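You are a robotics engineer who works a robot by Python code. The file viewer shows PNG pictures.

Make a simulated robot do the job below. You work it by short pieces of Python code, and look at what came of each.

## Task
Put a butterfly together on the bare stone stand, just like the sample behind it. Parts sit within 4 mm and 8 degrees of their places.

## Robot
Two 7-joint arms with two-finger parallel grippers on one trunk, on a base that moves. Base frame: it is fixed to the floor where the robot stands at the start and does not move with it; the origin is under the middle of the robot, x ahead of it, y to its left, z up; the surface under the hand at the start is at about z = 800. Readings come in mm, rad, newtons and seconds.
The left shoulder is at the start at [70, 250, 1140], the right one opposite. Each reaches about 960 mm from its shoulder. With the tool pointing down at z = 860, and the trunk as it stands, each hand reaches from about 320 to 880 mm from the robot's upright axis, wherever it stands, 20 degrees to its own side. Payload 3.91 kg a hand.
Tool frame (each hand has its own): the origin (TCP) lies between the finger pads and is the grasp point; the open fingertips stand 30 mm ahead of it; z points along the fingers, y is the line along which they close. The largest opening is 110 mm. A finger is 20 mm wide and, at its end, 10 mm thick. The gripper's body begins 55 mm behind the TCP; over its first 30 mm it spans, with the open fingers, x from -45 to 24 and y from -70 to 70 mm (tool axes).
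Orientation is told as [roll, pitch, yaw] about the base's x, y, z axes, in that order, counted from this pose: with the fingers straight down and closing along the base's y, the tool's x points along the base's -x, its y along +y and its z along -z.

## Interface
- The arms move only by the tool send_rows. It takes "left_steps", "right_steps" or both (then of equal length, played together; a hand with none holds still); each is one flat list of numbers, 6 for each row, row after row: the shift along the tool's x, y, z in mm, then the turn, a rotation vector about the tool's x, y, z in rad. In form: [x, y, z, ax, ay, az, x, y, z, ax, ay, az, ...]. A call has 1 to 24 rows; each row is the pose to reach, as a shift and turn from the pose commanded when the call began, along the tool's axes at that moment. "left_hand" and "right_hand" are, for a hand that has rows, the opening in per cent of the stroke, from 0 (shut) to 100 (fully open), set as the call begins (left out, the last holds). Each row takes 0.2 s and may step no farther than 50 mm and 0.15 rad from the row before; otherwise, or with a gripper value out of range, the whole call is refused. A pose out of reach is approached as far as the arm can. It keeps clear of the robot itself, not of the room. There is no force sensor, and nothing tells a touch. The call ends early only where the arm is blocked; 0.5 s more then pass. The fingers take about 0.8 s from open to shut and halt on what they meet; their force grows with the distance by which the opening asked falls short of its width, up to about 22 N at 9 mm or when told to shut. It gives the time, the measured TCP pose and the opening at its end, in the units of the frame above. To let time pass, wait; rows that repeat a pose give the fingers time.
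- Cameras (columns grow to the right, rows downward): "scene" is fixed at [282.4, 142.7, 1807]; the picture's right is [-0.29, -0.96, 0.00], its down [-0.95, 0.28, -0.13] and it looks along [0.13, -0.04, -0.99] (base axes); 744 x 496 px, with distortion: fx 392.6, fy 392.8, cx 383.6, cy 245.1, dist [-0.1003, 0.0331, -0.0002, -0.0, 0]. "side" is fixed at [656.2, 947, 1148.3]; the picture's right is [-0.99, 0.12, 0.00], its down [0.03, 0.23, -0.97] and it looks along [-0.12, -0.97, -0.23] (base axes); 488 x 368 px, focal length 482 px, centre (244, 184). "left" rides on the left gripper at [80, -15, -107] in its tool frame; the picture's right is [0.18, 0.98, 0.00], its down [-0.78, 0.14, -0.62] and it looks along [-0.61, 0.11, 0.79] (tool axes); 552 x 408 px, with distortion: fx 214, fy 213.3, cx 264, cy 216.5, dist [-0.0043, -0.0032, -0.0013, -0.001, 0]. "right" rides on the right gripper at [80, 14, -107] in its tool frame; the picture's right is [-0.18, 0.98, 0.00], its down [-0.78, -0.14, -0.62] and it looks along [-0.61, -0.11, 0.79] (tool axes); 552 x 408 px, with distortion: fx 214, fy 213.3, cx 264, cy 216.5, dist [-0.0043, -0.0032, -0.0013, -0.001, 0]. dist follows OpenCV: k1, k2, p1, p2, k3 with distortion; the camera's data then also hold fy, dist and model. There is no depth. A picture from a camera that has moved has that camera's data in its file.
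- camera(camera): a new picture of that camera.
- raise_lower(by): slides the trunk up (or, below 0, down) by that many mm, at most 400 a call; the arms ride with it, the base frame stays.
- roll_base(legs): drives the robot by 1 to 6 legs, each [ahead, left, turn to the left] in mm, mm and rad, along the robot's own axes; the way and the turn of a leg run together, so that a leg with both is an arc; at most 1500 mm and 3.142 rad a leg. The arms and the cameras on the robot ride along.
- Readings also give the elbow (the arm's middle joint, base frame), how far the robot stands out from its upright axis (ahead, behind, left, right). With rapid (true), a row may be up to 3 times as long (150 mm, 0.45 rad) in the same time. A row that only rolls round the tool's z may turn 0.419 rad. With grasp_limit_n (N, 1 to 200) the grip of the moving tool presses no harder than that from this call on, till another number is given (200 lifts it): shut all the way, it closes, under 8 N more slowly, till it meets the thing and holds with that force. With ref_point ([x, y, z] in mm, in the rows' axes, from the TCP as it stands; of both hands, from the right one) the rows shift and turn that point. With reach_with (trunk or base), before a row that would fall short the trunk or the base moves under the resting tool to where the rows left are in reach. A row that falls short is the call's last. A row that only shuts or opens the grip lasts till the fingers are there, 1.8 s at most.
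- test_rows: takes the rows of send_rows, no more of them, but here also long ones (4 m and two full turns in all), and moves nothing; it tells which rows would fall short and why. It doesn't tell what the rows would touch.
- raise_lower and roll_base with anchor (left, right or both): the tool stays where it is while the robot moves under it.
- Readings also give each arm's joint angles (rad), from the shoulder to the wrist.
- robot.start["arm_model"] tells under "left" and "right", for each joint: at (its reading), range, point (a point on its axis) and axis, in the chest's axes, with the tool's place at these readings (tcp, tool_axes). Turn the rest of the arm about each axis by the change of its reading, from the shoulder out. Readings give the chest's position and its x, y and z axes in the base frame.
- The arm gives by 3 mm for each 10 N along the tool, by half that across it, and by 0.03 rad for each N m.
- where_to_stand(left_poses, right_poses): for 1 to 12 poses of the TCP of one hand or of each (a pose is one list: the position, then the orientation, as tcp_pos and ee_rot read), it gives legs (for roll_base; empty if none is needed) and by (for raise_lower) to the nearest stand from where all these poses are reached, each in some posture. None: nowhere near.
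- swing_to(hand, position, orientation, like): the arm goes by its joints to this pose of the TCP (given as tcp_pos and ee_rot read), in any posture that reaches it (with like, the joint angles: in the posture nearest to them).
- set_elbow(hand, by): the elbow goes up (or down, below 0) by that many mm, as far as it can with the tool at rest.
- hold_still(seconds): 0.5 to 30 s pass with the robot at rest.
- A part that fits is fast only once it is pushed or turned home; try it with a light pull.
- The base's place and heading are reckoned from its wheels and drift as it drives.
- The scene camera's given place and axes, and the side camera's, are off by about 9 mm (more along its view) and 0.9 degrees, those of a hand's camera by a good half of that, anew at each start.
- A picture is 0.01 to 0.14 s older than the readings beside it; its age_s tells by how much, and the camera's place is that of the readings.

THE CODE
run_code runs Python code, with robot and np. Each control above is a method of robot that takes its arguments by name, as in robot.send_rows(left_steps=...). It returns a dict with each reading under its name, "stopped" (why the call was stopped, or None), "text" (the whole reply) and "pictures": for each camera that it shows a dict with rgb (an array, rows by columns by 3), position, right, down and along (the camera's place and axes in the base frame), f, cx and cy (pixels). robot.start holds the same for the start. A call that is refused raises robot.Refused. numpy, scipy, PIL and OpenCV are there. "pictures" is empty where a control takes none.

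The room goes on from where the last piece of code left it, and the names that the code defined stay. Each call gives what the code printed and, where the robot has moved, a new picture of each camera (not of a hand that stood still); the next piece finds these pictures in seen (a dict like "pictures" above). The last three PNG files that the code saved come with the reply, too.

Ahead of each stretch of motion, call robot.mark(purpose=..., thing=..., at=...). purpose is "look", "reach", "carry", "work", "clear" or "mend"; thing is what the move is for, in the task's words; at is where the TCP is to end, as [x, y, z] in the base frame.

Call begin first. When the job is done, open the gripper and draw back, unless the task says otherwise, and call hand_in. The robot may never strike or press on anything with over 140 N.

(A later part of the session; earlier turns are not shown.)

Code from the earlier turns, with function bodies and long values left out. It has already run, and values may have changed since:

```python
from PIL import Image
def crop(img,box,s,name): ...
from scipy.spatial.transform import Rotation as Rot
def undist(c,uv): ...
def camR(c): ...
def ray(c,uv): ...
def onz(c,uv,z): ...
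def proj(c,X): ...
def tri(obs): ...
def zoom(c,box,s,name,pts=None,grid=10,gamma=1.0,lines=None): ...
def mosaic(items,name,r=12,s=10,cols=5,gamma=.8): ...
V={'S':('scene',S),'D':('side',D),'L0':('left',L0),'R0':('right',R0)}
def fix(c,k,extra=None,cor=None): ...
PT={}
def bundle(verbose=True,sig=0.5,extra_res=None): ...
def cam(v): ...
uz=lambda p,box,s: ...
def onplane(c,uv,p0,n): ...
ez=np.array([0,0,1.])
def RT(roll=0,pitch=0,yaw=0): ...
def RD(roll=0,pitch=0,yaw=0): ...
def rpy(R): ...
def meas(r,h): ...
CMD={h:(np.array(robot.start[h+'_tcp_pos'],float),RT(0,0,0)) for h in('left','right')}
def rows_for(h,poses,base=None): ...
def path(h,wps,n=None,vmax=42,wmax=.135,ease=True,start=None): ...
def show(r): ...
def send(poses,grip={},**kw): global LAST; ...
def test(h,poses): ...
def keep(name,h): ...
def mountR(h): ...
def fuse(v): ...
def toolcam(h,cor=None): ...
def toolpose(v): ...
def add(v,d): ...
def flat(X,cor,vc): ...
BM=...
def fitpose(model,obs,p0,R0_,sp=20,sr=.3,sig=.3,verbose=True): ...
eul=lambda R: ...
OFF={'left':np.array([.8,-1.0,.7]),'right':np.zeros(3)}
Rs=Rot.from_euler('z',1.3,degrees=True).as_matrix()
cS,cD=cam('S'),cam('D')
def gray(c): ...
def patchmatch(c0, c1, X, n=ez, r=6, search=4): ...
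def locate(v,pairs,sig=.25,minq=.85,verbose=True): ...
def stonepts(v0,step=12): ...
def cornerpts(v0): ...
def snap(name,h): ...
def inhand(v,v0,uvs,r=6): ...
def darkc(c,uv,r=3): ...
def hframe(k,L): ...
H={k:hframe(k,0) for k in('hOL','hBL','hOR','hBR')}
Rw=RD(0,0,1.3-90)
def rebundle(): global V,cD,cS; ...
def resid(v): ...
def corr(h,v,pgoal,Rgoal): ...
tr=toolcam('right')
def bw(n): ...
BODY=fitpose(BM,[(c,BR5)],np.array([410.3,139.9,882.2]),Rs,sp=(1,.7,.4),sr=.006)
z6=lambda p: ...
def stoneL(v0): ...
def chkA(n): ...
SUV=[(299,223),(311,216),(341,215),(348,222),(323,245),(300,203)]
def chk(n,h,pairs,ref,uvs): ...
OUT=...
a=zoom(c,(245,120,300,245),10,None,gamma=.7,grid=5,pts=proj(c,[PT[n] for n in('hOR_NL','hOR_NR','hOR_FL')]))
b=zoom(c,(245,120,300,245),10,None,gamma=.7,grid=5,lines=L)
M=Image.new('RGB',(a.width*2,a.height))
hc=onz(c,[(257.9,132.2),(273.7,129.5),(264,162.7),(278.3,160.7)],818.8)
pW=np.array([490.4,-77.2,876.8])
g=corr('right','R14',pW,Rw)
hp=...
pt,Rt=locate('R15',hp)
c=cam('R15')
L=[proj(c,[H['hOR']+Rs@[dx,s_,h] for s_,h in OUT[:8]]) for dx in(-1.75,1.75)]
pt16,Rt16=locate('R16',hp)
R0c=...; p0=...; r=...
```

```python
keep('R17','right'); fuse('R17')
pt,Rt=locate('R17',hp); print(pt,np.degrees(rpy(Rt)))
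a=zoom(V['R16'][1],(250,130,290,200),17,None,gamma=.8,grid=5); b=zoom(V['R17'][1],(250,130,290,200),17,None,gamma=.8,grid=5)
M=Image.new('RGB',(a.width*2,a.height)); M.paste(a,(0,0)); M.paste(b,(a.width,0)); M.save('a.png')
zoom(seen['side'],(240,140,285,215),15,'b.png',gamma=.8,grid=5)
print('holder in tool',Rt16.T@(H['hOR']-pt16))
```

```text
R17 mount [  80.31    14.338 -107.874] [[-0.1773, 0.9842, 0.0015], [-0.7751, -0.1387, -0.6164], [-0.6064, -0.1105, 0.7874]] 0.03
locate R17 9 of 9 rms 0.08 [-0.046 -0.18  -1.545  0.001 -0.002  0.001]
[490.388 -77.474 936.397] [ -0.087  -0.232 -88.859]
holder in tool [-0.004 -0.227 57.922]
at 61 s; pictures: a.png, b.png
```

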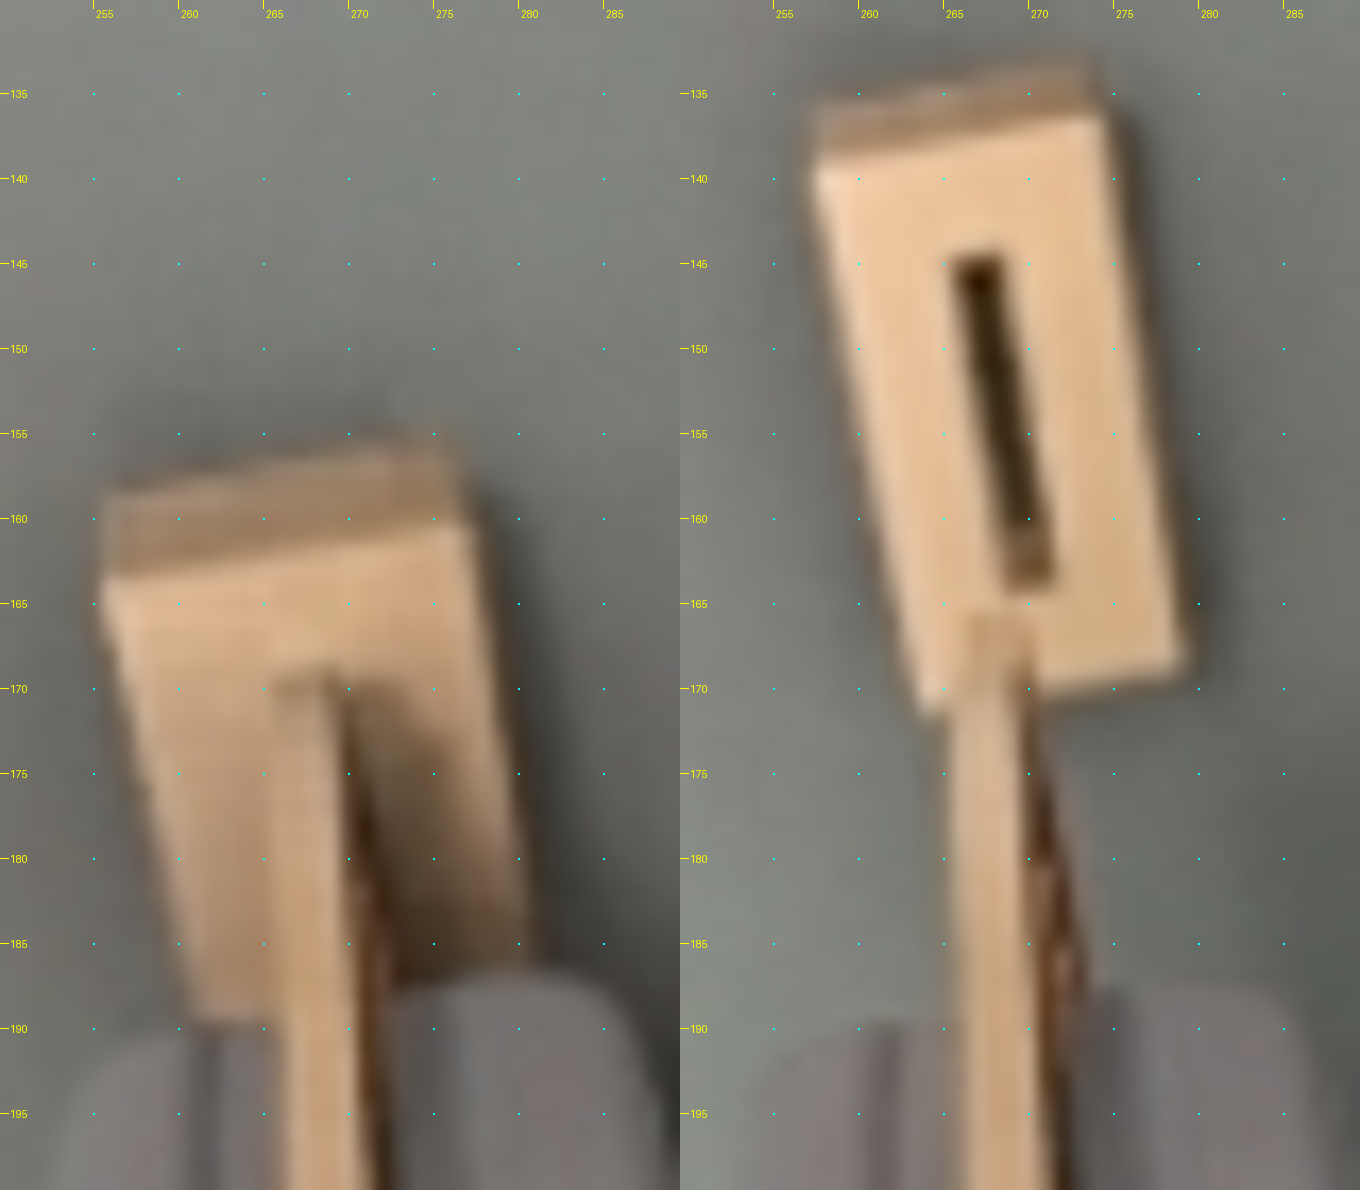

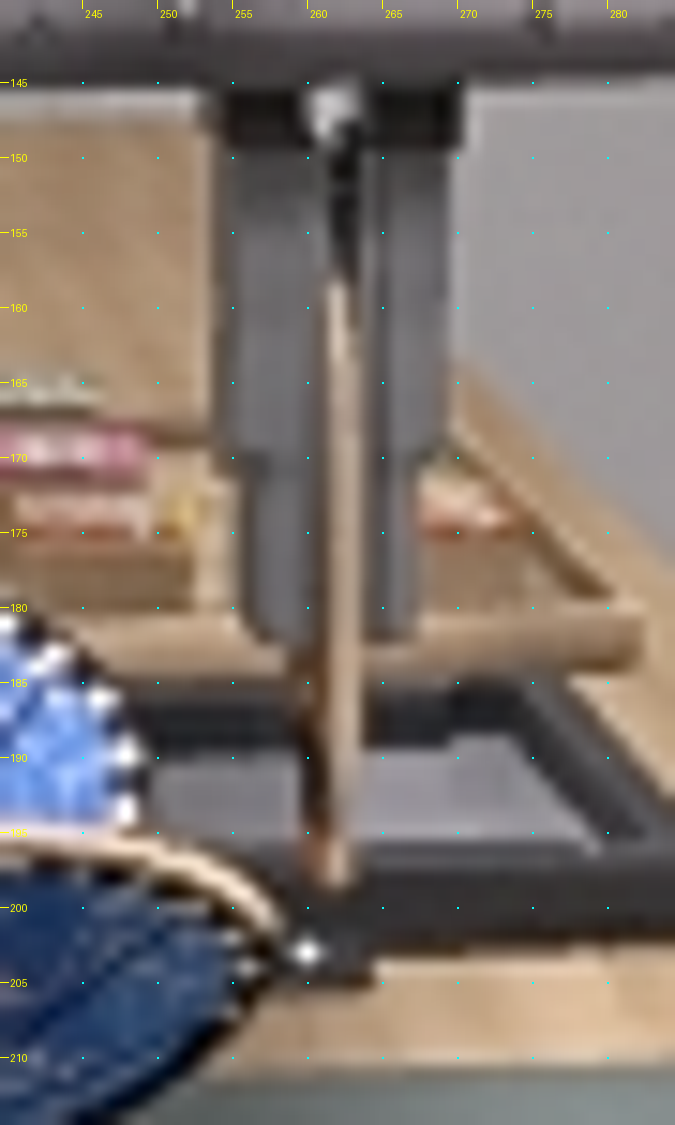

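```python
c=cam('R17')
sl=onz(c,[(265.4,145),(268.5,144.4),(271.6,164.1),(268.4,164.5)],818.8); print(sl,sl.mean(0),Rt16.T@(sl.mean(0)-pt16))
print('side fingertip',(onplane(cD,(259,182.3),pt+Rt@[9,0,0],Rt[:,0])-pt)@Rt,'tab',(onplane(cD,(261.8,198.6),pt+Rt@[10.8,0,0],Rt[:,0])-pt)@Rt)
for x in(10.3,10.8,11.3): print(onplane(tr,[(266.4,165.8),(269.9,165.3)],[x,0,0],np.array([1.,0,0])))
print(onplane(tr,[(265.3,171),(269.4,171),(266.3,195),(270.6,195)],[13,0,0],np.array([1.,0,0])))
TH=41.7
def slotframe(B,side,front):
    # tool orientation and mouth centre; side +1 left, -1 right
    R=B[1]@RD(-side*TH,0,0)
    return B[0]+B[1]@np.array([19.02 if front else -17.1,side*10.95,12.42]),R
BODY1=(BODY[0]+[.25,0,0],BODY[1]@Rot.from_euler('y',1.05,degrees=True).as_matrix())
m,Rsl=slotframe(BODY1,-1,True); print(m,Rsl)
tipW=np.array([0,0,66.5])
hovW=m-Rsl@(tipW+[0,0,18]); print(hovW)
ps=path('right',[([478,-55,975],RD(10,0,-62)),([448,15,985],RD(30,0,-22)),(hovW-Rsl@[0,0,18],Rsl),(hovW,Rsl)])
print(len(ps)); t=test('right',ps+[(m-Rsl@[0,0,50],Rsl)])
```

```text
[[488.42  -66.473 818.8  ]
 [491.728 -66.372 818.8  ]
 [491.825 -88.69  818.8  ]
 [488.244 -88.585 818.8  ]] [490.054 -77.53  818.8  ] [-0.375 -0.326 57.967]
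side fingertip [[ 9.     6.628 31.378]] tab [[10.8    0.255 67.963]]
[[10.3   -1.185 68.045]
 [10.3    1.897 67.832]]
[[10.8   -1.107 66.918]
 [10.8    1.956 66.707]]
[[11.3   -1.028 65.791]
 [11.3    2.015 65.581]]
[[13.    -1.749 52.394]
 [13.     1.571 51.131]
 [13.    -1.259 15.673]
 [13.     1.634 14.824]]
[430.007 129.355 894.15 ] [[-1.    -0.004 -0.019]
 [-0.016  0.747  0.665]
 [ 0.012  0.665 -0.746]]
[431.624  73.151 957.227]
15
every row is in reach
at 61 s; pictures: scene, side
```

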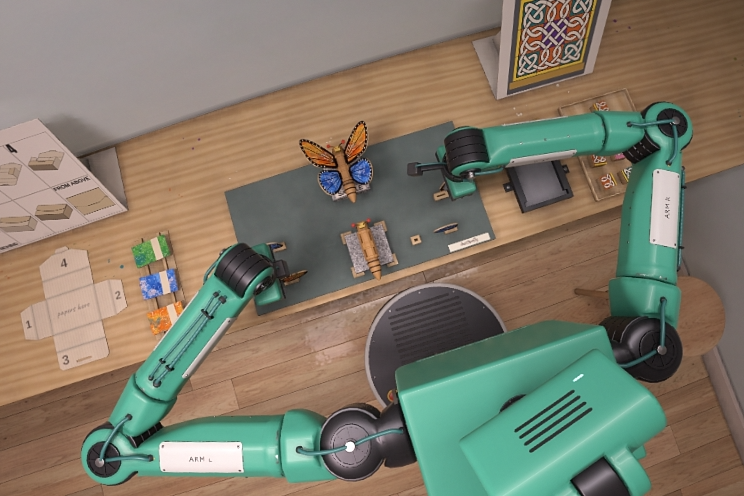

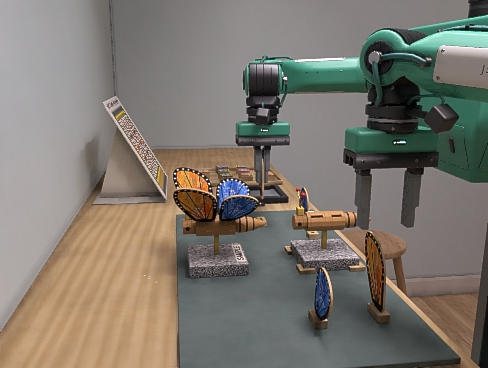

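```python
tipW=np.array([-.25,.38,67.3])
hovW=m-Rsl@(tipW+[0,0,14])-OFF['right']
ps=path('right',[([478,-55,975],RD(10,0,-62)),([448,15,985],RD(30,0,-22)),(hovW-Rsl@[0,0,18],Rsl),(hovW,Rsl)])
r=send({'right':ps})
```

```text
left [389.5 349.5 972.7] [ -0.23   0.17 -88.98] w 52.7 meas-cmd [ 0.2 -0.3  1.3] [ 0.17  0.23 -0.28] q [1.389, 1.388, -1.286, 2.358, 1.621, -1.674, -0.581]
right [429.3  74.7 954.7] [41.77  0.69  0.86] w 2.5 meas-cmd [-1.7  0.6  0.4] [ 0.06  0.02 -0.04] q [1.346, 0.496, -1.452, 2.122, -1.742, 0.951, -1.546]
stopped None t 64.8 chest [3.9, 1.0, 1136.2]
at 65 s; pictures: scene, right, side
```

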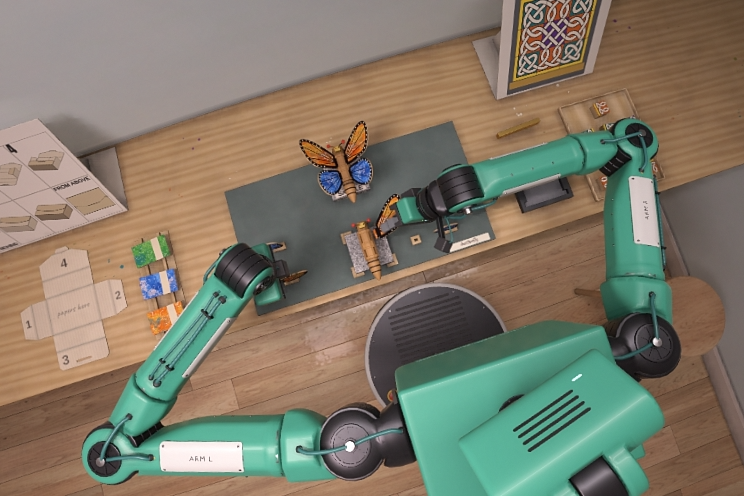

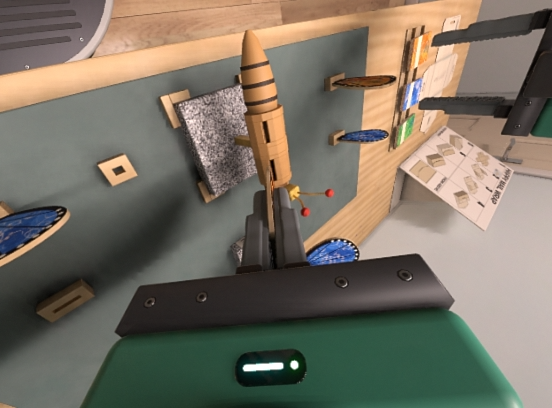

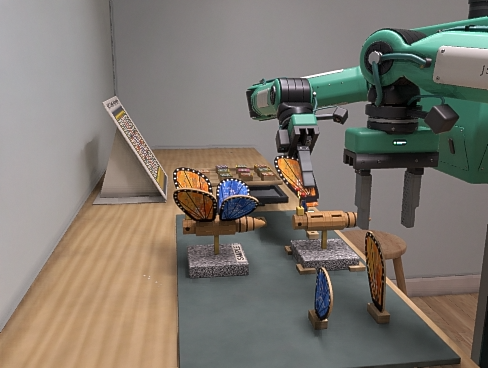

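```python
keep('R18','right'); fuse('R18')
def stoneR(v0):
    C=np.array([410.3,140.3,828.3]); return [(v0,C+Rs@[x,y,0]) for x in np.arange(-42,43,10.5) for y in (-42,-32,-22,25,35) ]
hp2=[('R17',PT[n]) for n in('hAN_NR','hAN_NL','hAN_FL','hOR_NL','hOR_FL','hOR_NR')]+[('R4',PT[n]) for n in('brNR','brFR')]
pt,Rt=locate('R18',stoneR('L5')+hp2); print(pt,np.degrees(rpy(Rt)),pt-CMD['right'][0])
c=cam('R18')
def slotrect(B,side,front):
    m,R=slotframe(B,side,front); L=11.2 if front else 9.25
    return np.array([m+R@[x,y,0] for x,y in((L,-1.9),(L,1.9),(-L,1.9),(-L,-1.9),(L,-1.9))])
L=[proj(c,slotrect(BODY1,-1,f)) for f in(True,False)]
a=zoom(c,(245,105,295,200),13,None,gamma=.8,grid=5); b=zoom(c,(245,105,295,200),13,None,gamma=.8,grid=5,lines=L,pts=proj(tr,[[10.6,.38,67.3]]))
M=Image.new('RGB',(a.width*2,a.height)); M.paste(a,(0,0)); M.paste(b,(a.width,0)); M.save('a.png')
zoom(seen['side'],(268,148,345,235),13,'b.png',gamma=.8,grid=5)
zoom(seen['scene'],(350,185,420,265),14,'c.png',gamma=.8,grid=5)
```

```text
R18 mount [  80.515   13.756 -107.901] [[-0.1764, 0.9843, -0.0009], [-0.7773, -0.1399, -0.6134], [-0.6039, -0.1075, 0.7897]] 0.025
locate R18 9 of 53 rms 0.24 [-1.492  0.649 -0.256 -0.005 -0.006 -0.001]
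[429.283  72.362 954.224] [41.473  0.575  0.914] [-1.732 -1.73  -0.064]
at 65 s; pictures: a.png, b.png, c.png
```

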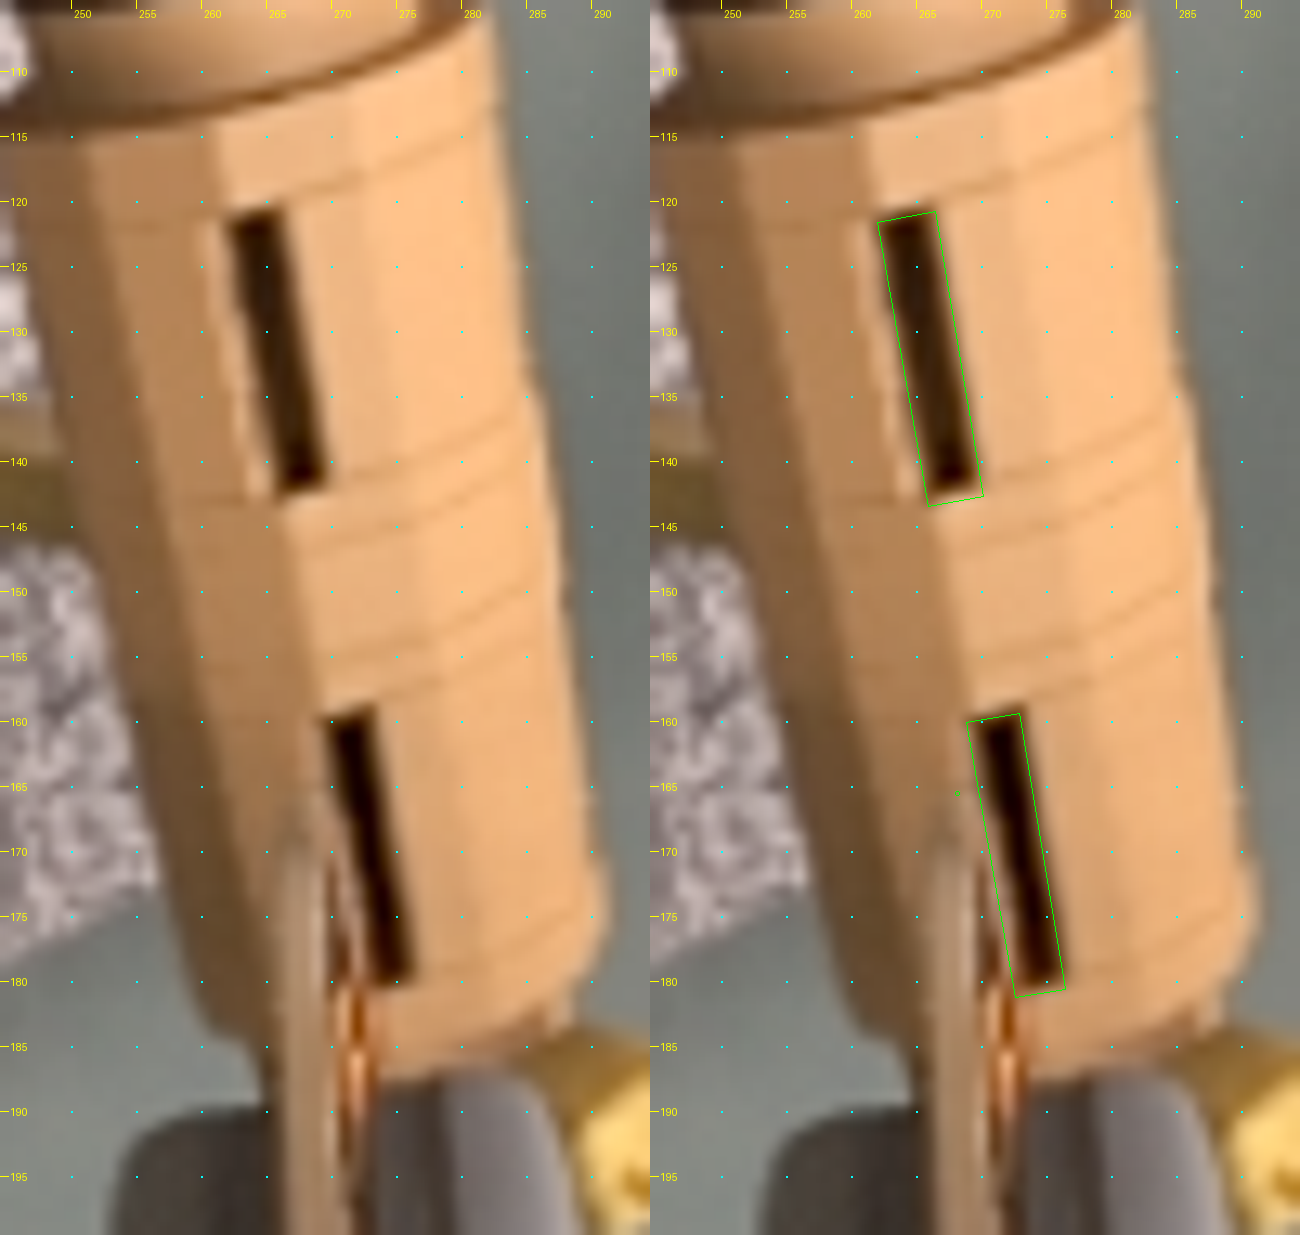

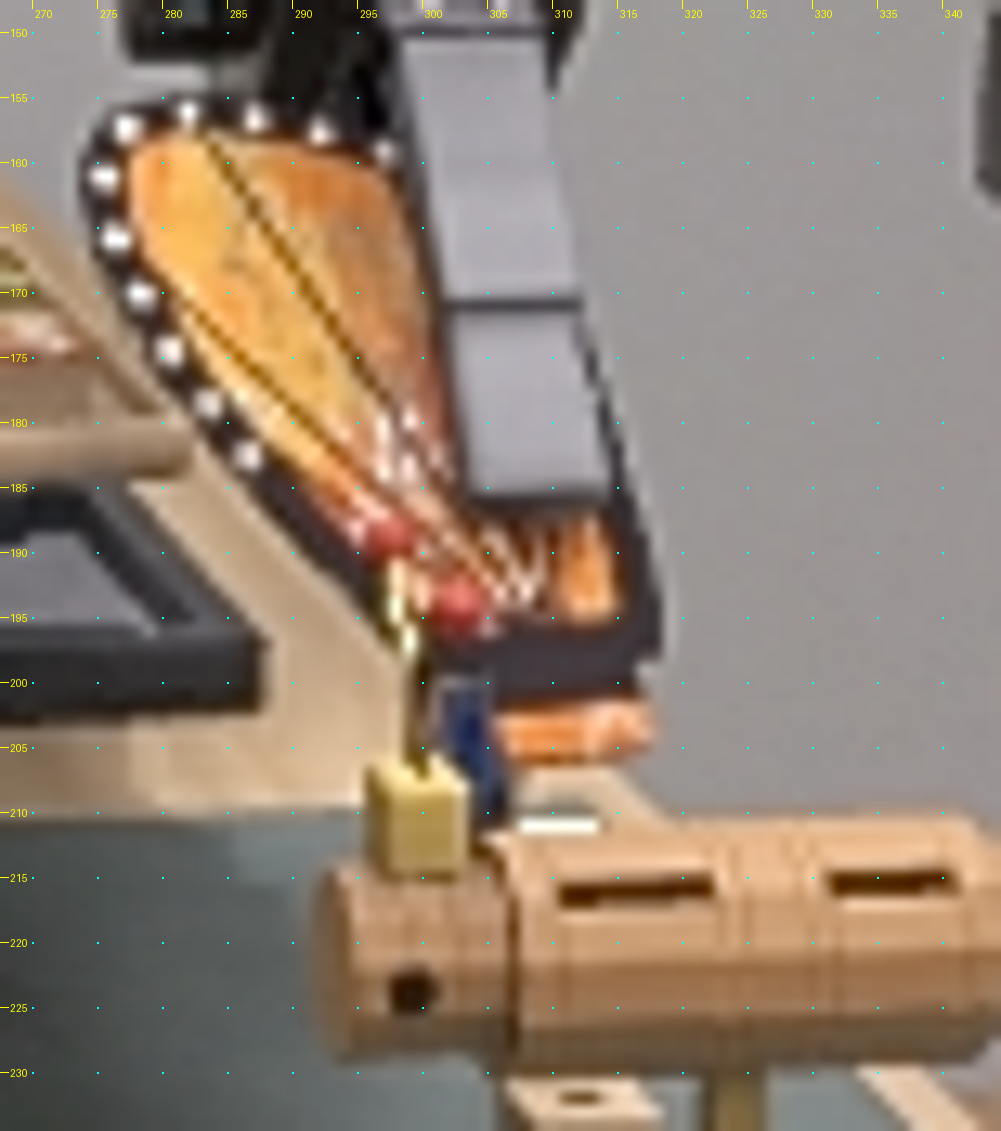

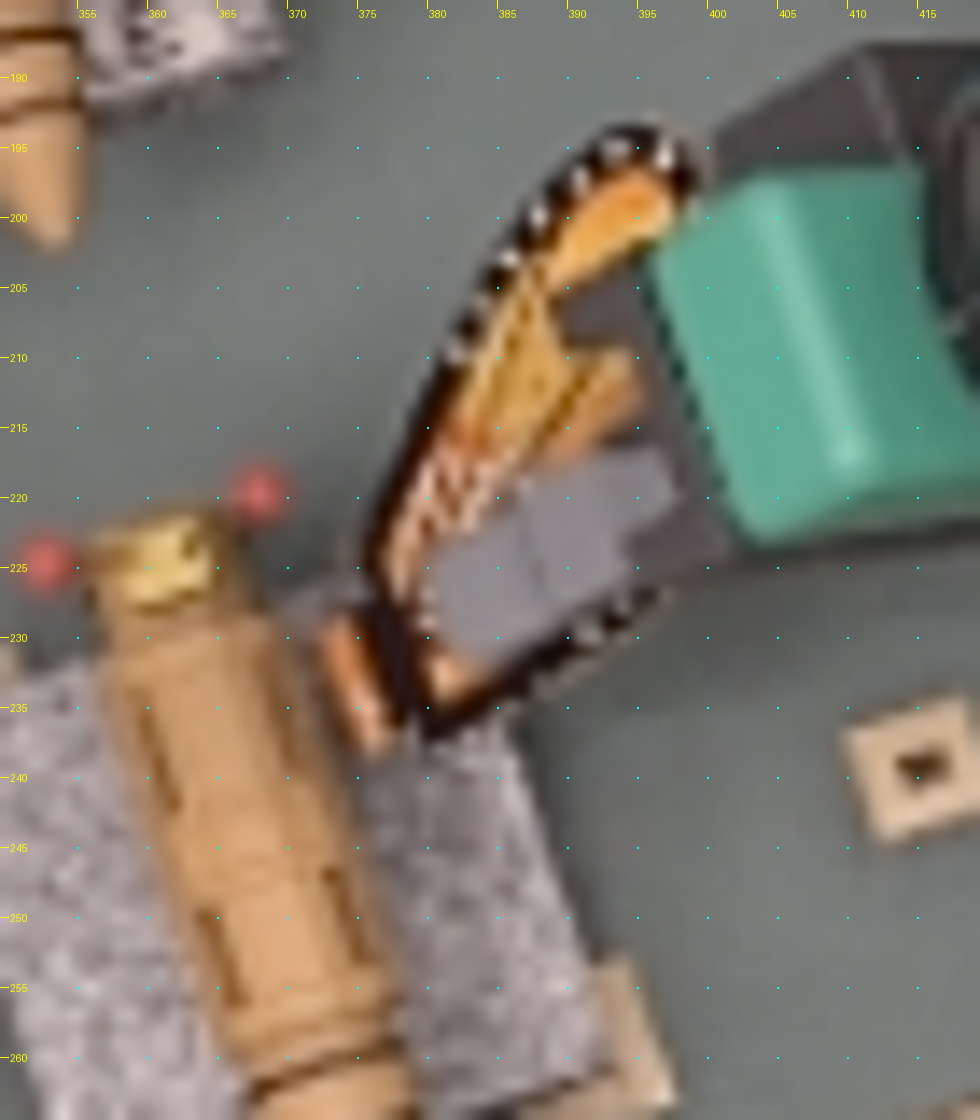

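```python
names=[n for n in PT if 8<proj(c,PT[n])[0][0]<544 and 8<proj(c,PT[n])[0][1]<330 and n[:2] in('br','st','hO','hB','hA','ma') and n!='stail']
BM['aL']=(46.8,17.97,55.6); BM['aR']=(46.8,-17.97,55.6)
mosaic([(c,proj(c,PT[n])[0],n) for n in names]+[(c,proj(c,BODY1[0]+BODY1[1]@np.array(BM[n],float))[0],n) for n in('aL','aR','btail')],'a.png',r=9,s=12,cols=7,gamma=.7)
```

```text
at 65 s; pictures: a.png
```

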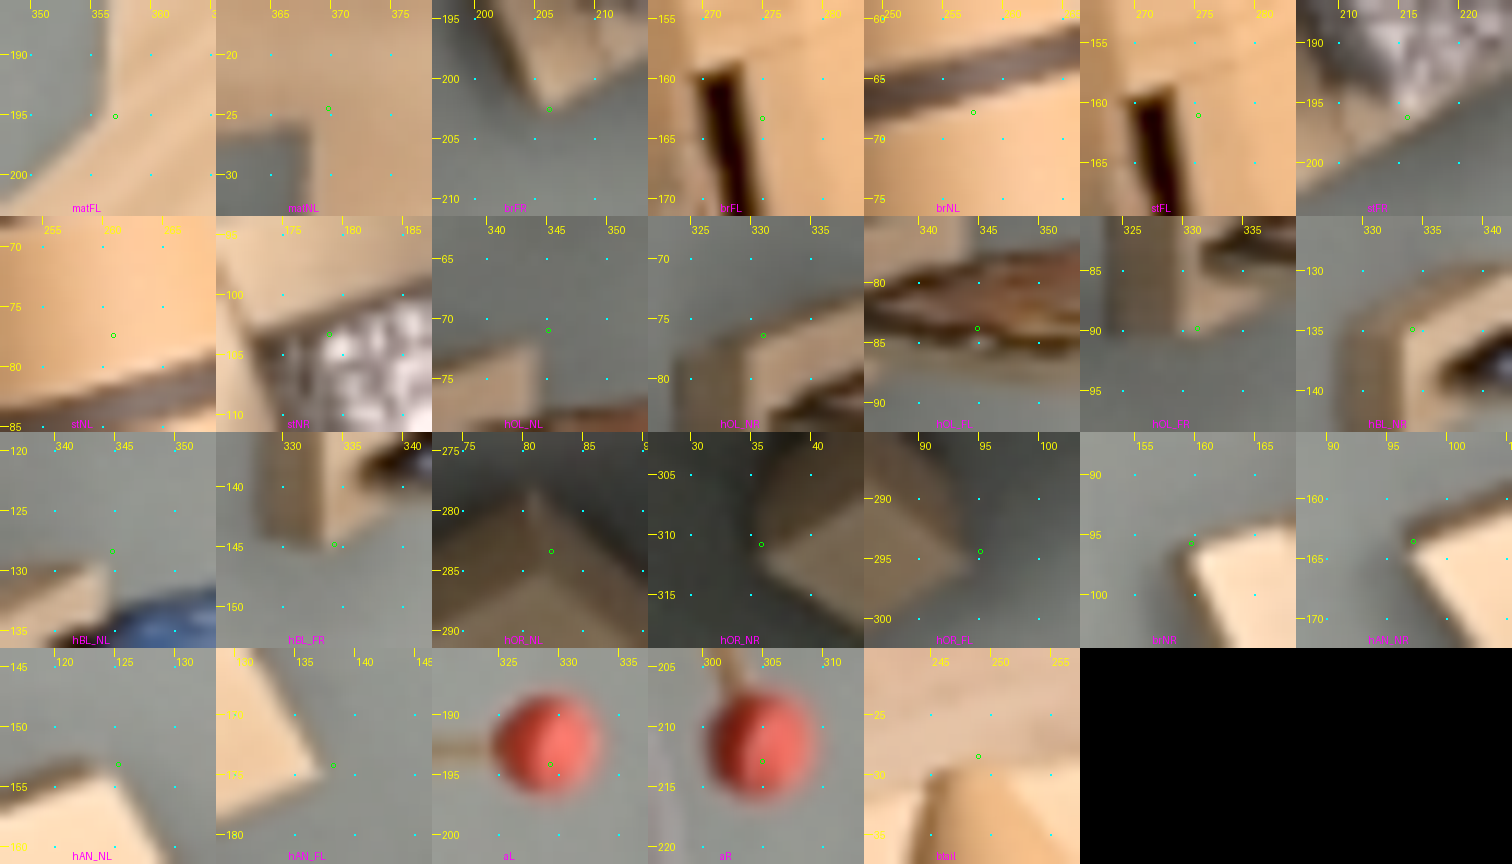

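```python
add('R18',{'matFL':(356.1,195.6),'matNL':(368.5,25.7),'brFR':(205.8,203.1),'hOL_NL':(344.3,71.9),'hOL_NR':(329.3,77.2),'hOL_FR':(330.2,90.5),'hBL_NR':(333,135.5),'hBL_NL':(344.3,129.3),'hBL_FR':(333.4,145.4),
'hOR_NL':(81.6,285),'hOR_NR':(35.3,312.6),'hOR_FL':(94.3,295.6),'brNR':(159.2,96.6),'hAN_NR':(96.5,164.7),'hAN_NL':(124.7,154),'hAN_FL':(137.4,175.2)})
add('R17',{'hOR_NL':(257.3,139.3),'hOR_FL':(274.4,136.3),'hOR_NR':(263.4,171.8)})
add('R5',{'brFL':(270.9,89.3),'brNL':(163,112.8)})
for v in('R17','R5'):
    for n in('hAN_NR','hAN_NL','hAN_FL','matFR'):
        if v=='R17':
            u,q=patchmatch(cam('R4'),cam(v),PT[n])
            if q>.9: add(v,{n:tuple(u)})
rebundle(); resid('R18'); resid('R5'); resid('R17')
tr=toolcam('right'); c=cam('R18'); pt,Rt=toolpose('R18'); print(pt,np.degrees(rpy(Rt)))
BR18={'sl4':(264.1,120.9),'sl3':(267.7,142.4),'sl2':(271.3,159.2),'sl1':(274.5,180.2),'aL':(329.1,192.5),'aR':(304.8,212.6)}
V['tmpD']=('side',seen['side']); dd=np.array(inhand('tmpD','tmpD0',[(311,216),(322,215),(331,215),(341,215)],r=4))
BD={n:np.array(u)+d for n,u,d in zip(('sr1','sr2','sr3','sr4'),((310.4,215.6),(322.3,215.4),(331.3,215.4),(341.3,215.2)),dd)}
BD['aL']=(302.7,194.2); BD['aR']=(297.5,189)
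BS={'aL':(352.6,224.7),'aR':(368,219.7)}
BODY1=fitpose(BM,[(c,BR18),(cD,BD),(cS,BS)],np.array([409.8,140,882.3]),BODY1[1],sp=(1,.7,.5),sr=.01); print(BODY1[0],eul(BODY1[1]))
m,Rsl=slotframe(BODY1,-1,True)
ends=onplane(c,[BR18['sl2'],BR18['sl1']],m,Rsl[:,2]); print('slot ends in tool',(ends-pt)@Rt, 'rot',eul(Rt.T@Rsl))
tipN=onplane(tr,[(268.15,165.55)],[0,0,67.3],ez)[0]; print('tab near end',tipN)
print('side tab pred',proj(cD,[pt+Rt@(tipN+[x,1.5,0]) for x in(0,-21.6)]))
```

```text
{'scene': [0.3826, -0.4307, 4.1737, -0.0034, 0.0039, -0.0002], 'side': [1.3633, -2.1168, 5.2339, -0.0079, -0.0025, -0.0064], 'left': [-2.8387, 1.1895, 1.5128, 0.0024, 0.0037, -0.0], 'right': [-4.341, -5.8338, -5.0829, 0.0077, -0.0025, 0.0009]}
left [[1.3, 0.8], [-0.6, 0.0], [-0.7, -0.3]]
right [[0.5, 0.0], [-0.8, -0.1], [0.6, 0.4]]
R18 [-1.028  0.506 -0.019 -0.002 -0.002  0.001] {'matFL': [0.2, -0.0], 'matNL': [-0.1, -0.1], 'brFR': [-0.1, 0.3], 'hOL_NL': [-0.3, 0.0], 'hOL_NR': [0.6, 0.1], 'hOL_FR': [-0.0, 0.1], 'hBL_NR': [0.2, 0.1], 'hBL_NL': [-0.4, -0.2], 'hBL_FR': [0.0, 0.1], 'hOR_NL': [-0.0, -0.2], 'hOR_NR': [-0.2, -0.3], 'hOR_FL': [0.0, 0.1], 'brNR': [-0.1, 0.2], 'hAN_NR': [-0.0, 0.0], 'hAN_NL': [-0.2, 0.2], 'hAN_FL': [0.1, 0.1]}
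R5 [ 0.088 -0.33  -0.244  0.001  0.    -0.   ] {'brFL': [0.1, -0.3], 'brNL': [-0.0, 0.1]}
R17 [-0.318 -0.269 -0.598  0.001 -0.001  0.   ] {'matFR': [-0.0, 0.3], 'hOR_NL': [-0.2, -0.0], 'hOR_NR': [0.3, -0.1], 'hOR_FL': [0.0, -0.2], 'hAN_NR': [-0.2, 0.1], 'hAN_NL': [-0.1, -0.2]}
[429.175  73.424 954.504] [41.728  0.637  1.019]
res [-0.3 -0.4  0.   0.1 -0.6 -0.1 -0.   0.1  0.3  0.8  0.3 -0.4 -0.   0.4  0.3  0.2 -0.   0.1  0.  -0.1 -0.2 -0.1 -0.2 -0.  -0.2 -0.2 -0.3 -0.1] 
 sd [0.17  0.255 0.168 0.006 0.004 0.005]
[409.288 140.716 882.888] [0.13 0.65 1.23]
slot ends in tool [[  9.83    3.26   82.079]
 [-12.236   2.827  82.138]] rot [-0.1   0.15 -0.16]
tab near end [10.74   0.235 67.3  ]
side tab pred [[317.718 205.084]
 [306.194 205.604]]
at 65 s; pictures: none, as the robot has not moved
```

```python
def rel(h,steps,grip=None,**kw):
    p0,R0c=CMD[h]
    ps=[(p0+R0c@np.array(s[:3],float),R0c@Rot.from_rotvec(np.radians(s[3:]) if len(s)>3 else [0,0,0]).as_matrix()) for s in steps]
    return send({h:ps},{} if grip is None else {h:grip},**kw)
r=rel('right',[(-.6,2,5),(-.8,2.75,9.5),(-.8,2.75,11.8)])
```

```text
left [389.6 349.5 972.6] [ -0.23   0.17 -88.98] w 52.7 meas-cmd [ 0.3 -0.3  1.2] [ 0.17  0.23 -0.28] q [1.388, 1.386, -1.286, 2.358, 1.62, -1.672, -0.581]
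right [430.2  84.6 946. ] [41.77  0.69  0.74] w 2.5 meas-cmd [-1.4  0.6 -1.3] [ 0.06  0.02 -0.16] q [1.347, 0.469, -1.477, 2.101, -1.763, 0.932, -1.534]
stopped None t 65.6 chest [4.2, 1.9, 1139.1]
at 66 s; pictures: scene, right, side
```

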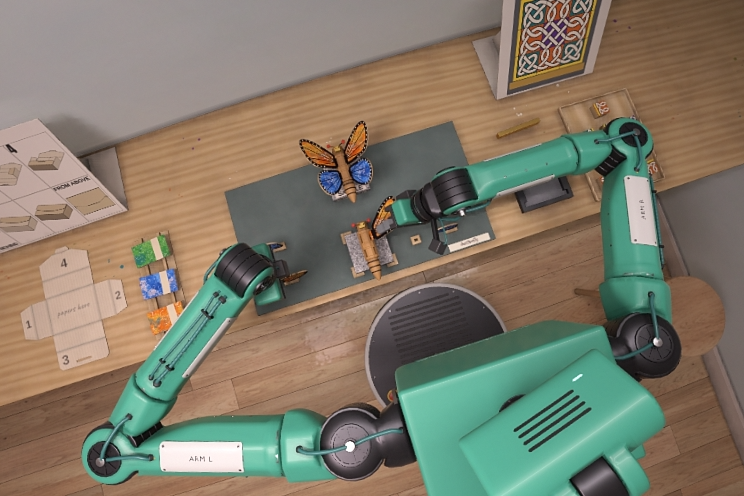

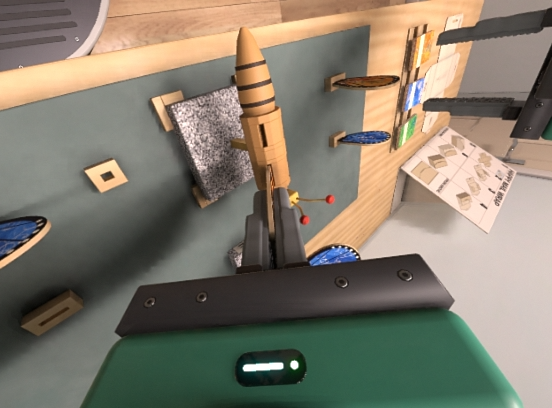

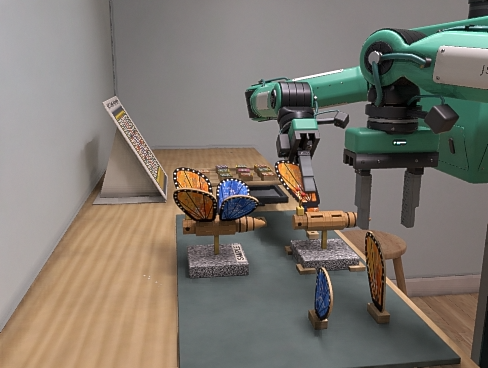

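```python
keep('R19','right'); fuse('R19')
def bodypairs(v0,B,names): return [(v0,B[0]+B[1]@np.array(BM[n],float)) for n in names]
pairs18=cornerpts('R18')+[('R18',np.array([409.3,140.3,828.5])+Rs@[x,y,0]) for x in np.arange(-42,43,14) for y in (-42,-28,-14,20)]
pt,Rt=locate('R19',pairs18); c=cam('R19'); print(pt,np.degrees(rpy(Rt)))
print('slot ends in tool',(ends-pt)@Rt)
for n in('sl4','sl3','aL','aR'):
    X=onplane(cam('R18'),BR18[n],BODY1[0]+BODY1[1]@np.array(BM[n],float),Rsl[:,2])[0]; u,q=patchmatch(cam('R18'),c,X,Rsl[:,2],r=5); print(n,u-proj(c,X)[0],q)
E=np.array([ends[0]+Rsl@[0,y,0] for y in(-1.85,1.85)]+[ends[1]+Rsl@[0,y,0] for y in(1.85,-1.85)]); E=np.r_[E,E[:1]]
a=zoom(c,(255,150,285,192),24,None,gamma=.8,grid=5); b=zoom(c,(255,150,285,192),24,None,gamma=.8,grid=5,lines=[proj(c,E),np.array([(266.4,165.8),(269.9,165.3)])])
M=Image.new('RGB',(a.width*2,a.height)); M.paste(a,(0,0)); M.paste(b,(a.width,0)); M.save('a.png')
zoom(seen['side'],(290,185,345,230),18,'b.png',gamma=.8,grid=5)
```

```text
R19 mount [  79.923   13.468 -109.777] [[-0.1773, 0.9842, 0.0004], [-0.7763, -0.1396, -0.6148], [-0.605, -0.1093, 0.7887]] 0.041
locate R19 41 of 44 rms 0.11 [ 0.183  0.059 -0.568 -0.    -0.001 -0.001]
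[429.876  83.473 947.363] [41.681  0.629  0.951]
slot ends in tool [[ 10.851   0.565  70.069]
 [-11.215   0.15   70.147]]
sl4 [ 0.44  -0.237] 0.9973426724278915
sl3 [ 0.287 -0.083] 0.9949997810320839
aL [ 0.377 -0.136] 0.9957666309284957
aR [ 0.488 -0.096] 0.9967952521358239
at 66 s; pictures: a.png, b.png
```

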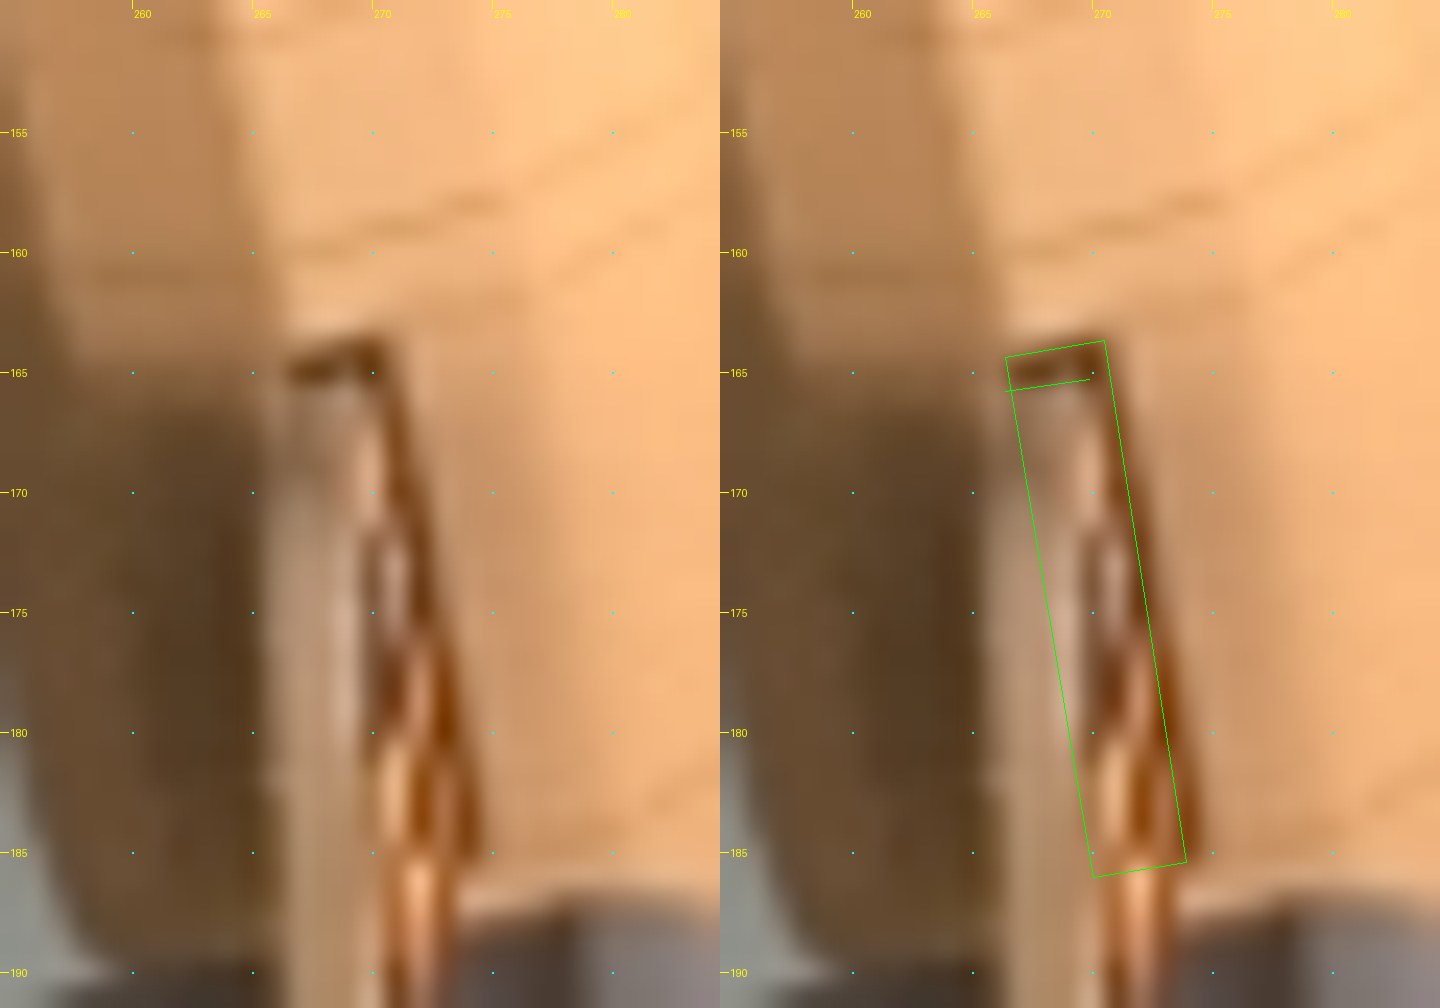

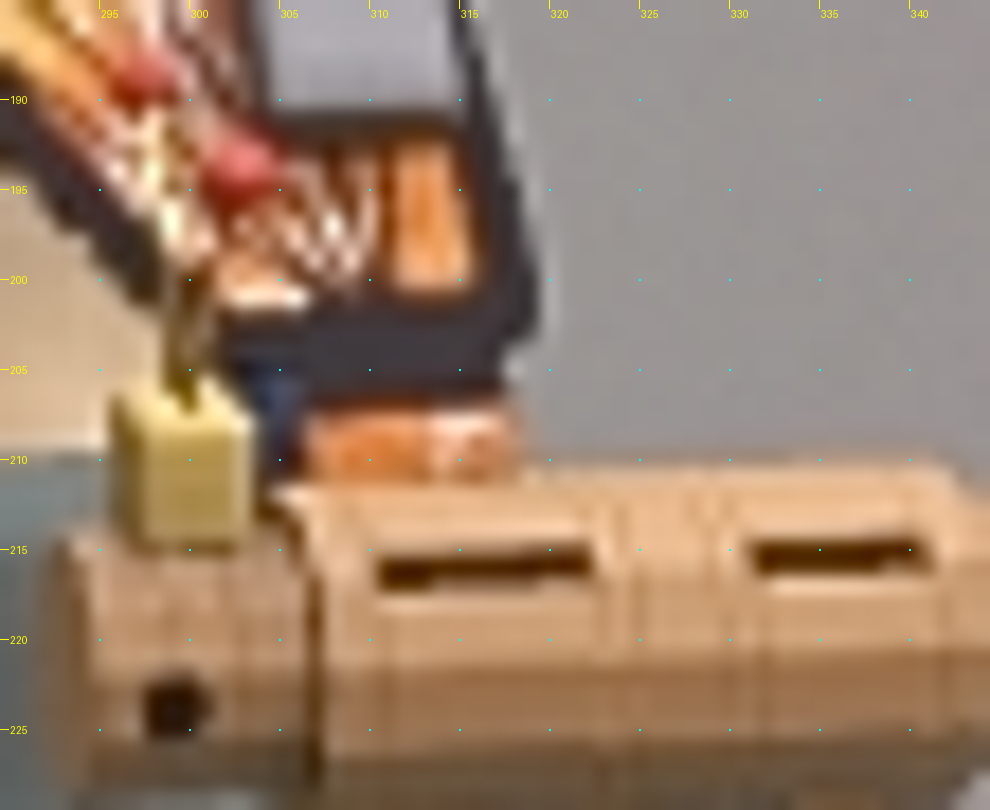

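```python
robot.mark(purpose='work',thing='right orange wing',at=[430,92,938])
V['tmpD0']=('side',seen['side']); SUV=[(299,224),(311,216),(341,215),(348,222),(302,194)]
print('free',pt-CMD['right'][0])
r=rel('right',[(0,.45,1),(0,.45,3.2),(0,.45,5.5)])
WUV=[(269,172),(271,182)]
pt,Rt=chk('R20','right',pairs18,'R19',WUV); print('slot ends in tool',(ends-pt)@Rt)
zoom(V['R20'][1],(255,150,285,192),24,'a.png',gamma=.8,grid=5)
```

```text
free [-1.701 -0.533  0.063]
left [389.6 349.4 972.7] [ -0.23   0.17 -88.98] w 52.7 meas-cmd [ 0.3 -0.4  1.3] [ 0.17  0.23 -0.28] q [1.388, 1.386, -1.286, 2.358, 1.62, -1.672, -0.581]
right [430.3  88.  944.2] [41.77  0.69  0.86] w 2.5 meas-cmd [-1.2 -0.   0.7] [ 0.06  0.02 -0.04] q [1.342, 0.459, -1.482, 2.093, -1.772, 0.93, -1.531]
stopped None t 66.5 chest [4.2, 1.9, 1139.1]
locate R20 43 of 44 rms 0.13 [ 0.006  0.171  0.213 -0.001 -0.    -0.002]
[430.269  87.623 944.015] [41.661  0.694  0.982] true-cmd [-1.202 -0.377  0.521] inhand [[-0.12, 1.36], [-0.08, -0.0]] 
 side [[0.17, -0.1], [0.27, 0.04], [0.19, 0.21], [0.04, 0.14], [0.48, 1.36]]
slot ends in tool [[ 11.271  -0.288  64.83 ]
 [-10.795  -0.695  64.883]]
at 67 s; pictures: scene, right, side, a.png
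```

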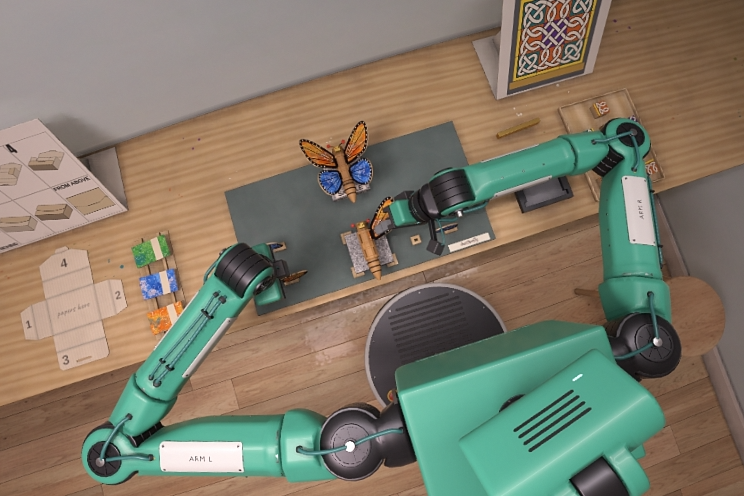

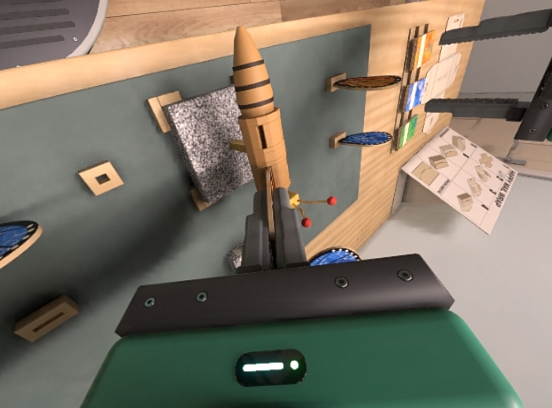

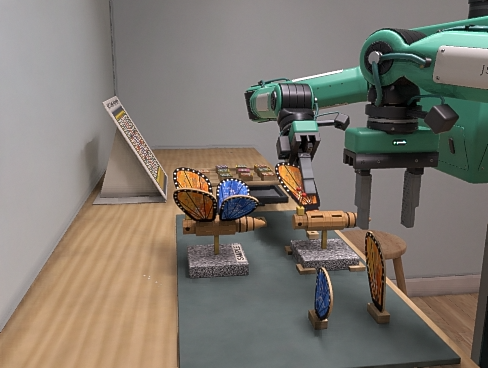

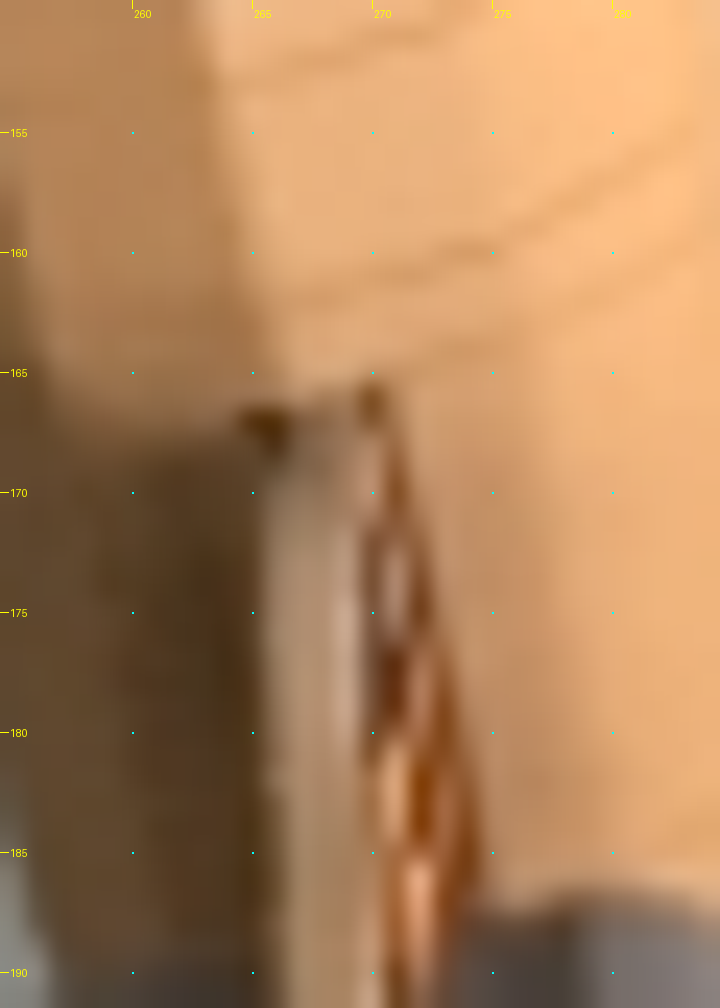

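```python
def trackbody(v,v0,B0,obs0,sideref=None,verbose=True):
    c=cam(v); o={}
    for n,uv in obs0.items():
        X=B0[0]+B0[1]@np.array(BM[n],float); nrm=camR(cam(v0))[:,2] if n[0]=='a' else toolpose(v0)[1][:,2]
        X=onplane(cam(v0),uv,X,nrm)[0]; u,q=patchmatch(cam(v0),c,X,nrm,r=5,search=6)
        if q>.85: o[n]=u
    if verbose: print({n:u.round(1).tolist() for n,u in o.items()})
    return o
o20=trackbody('R20','R18',BODY1,{n:BR18[n] for n in('sl4','sl3','aL','aR')})
dd=inhand('tmpD','tmpD0',[tuple(np.round(u)) for u in BD.values()],r=3); print(dd)
B20=fitpose(BM,[(cam('R20'),o20),(cD,{n:np.array(u)+d for (n,u),d in zip(BD.items(),dd) if n!='aR'})],BODY1[0],BODY1[1],sp=(1,1,.7),sr=.08); print(B20[0]-BODY1[0],eul(B20[1]))
m,R_=slotframe(B20,-1,True); print('mouth in tool',(m-pt)@Rt,eul(Rt.T@R_))
a=zoom(V['R19'][1],(235,105,345,235),7,None,gamma=.8); b=zoom(V['R20'][1],(235,105,345,235),7,None,gamma=.8)
M=Image.new('RGB',(a.width*2,a.height)); M.paste(a,(0,0)); M.paste(b,(a.width,0)); M.save('a.png')
a=zoom(V['tmpD0'][1],(288,182,335,235),16,None,gamma=.8); b=zoom(V['tmpD'][1],(288,182,335,235),16,None,gamma=.8)
M=Image.new('RGB',(a.width*2,a.height)); M.paste(a,(0,0)); M.paste(b,(a.width,0)); M.save('b.png')
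```

```text
{'sl4': [259.9, 125.1], 'sl3': [264.1, 148.2], 'aL': [331.3, 200.3], 'aR': [305.9, 223.4]}
[[0.26, 0.03], [0.26, 0.15], [0.23, 0.12], [0.18, 0.23], [-0.98, 0.0], [1.63, 0.17]]
res [-0.2 -0.1  0.2  0.2 -0.1  1.   0.2 -0.4 -0.1  0.5  0.2  0.1 -0.1  0.1  0.  -0.3  1.2  0.3] 
 sd [0.202 0.392 0.188 0.01  0.006 0.007]
[-0.108  0.239  0.308] [-1.36  0.73  1.64]
mouth in tool [ 0.285  0.146 64.905] [ 1.33  0.46 -0.47]
at 67 s; pictures: a.png, b.png
```

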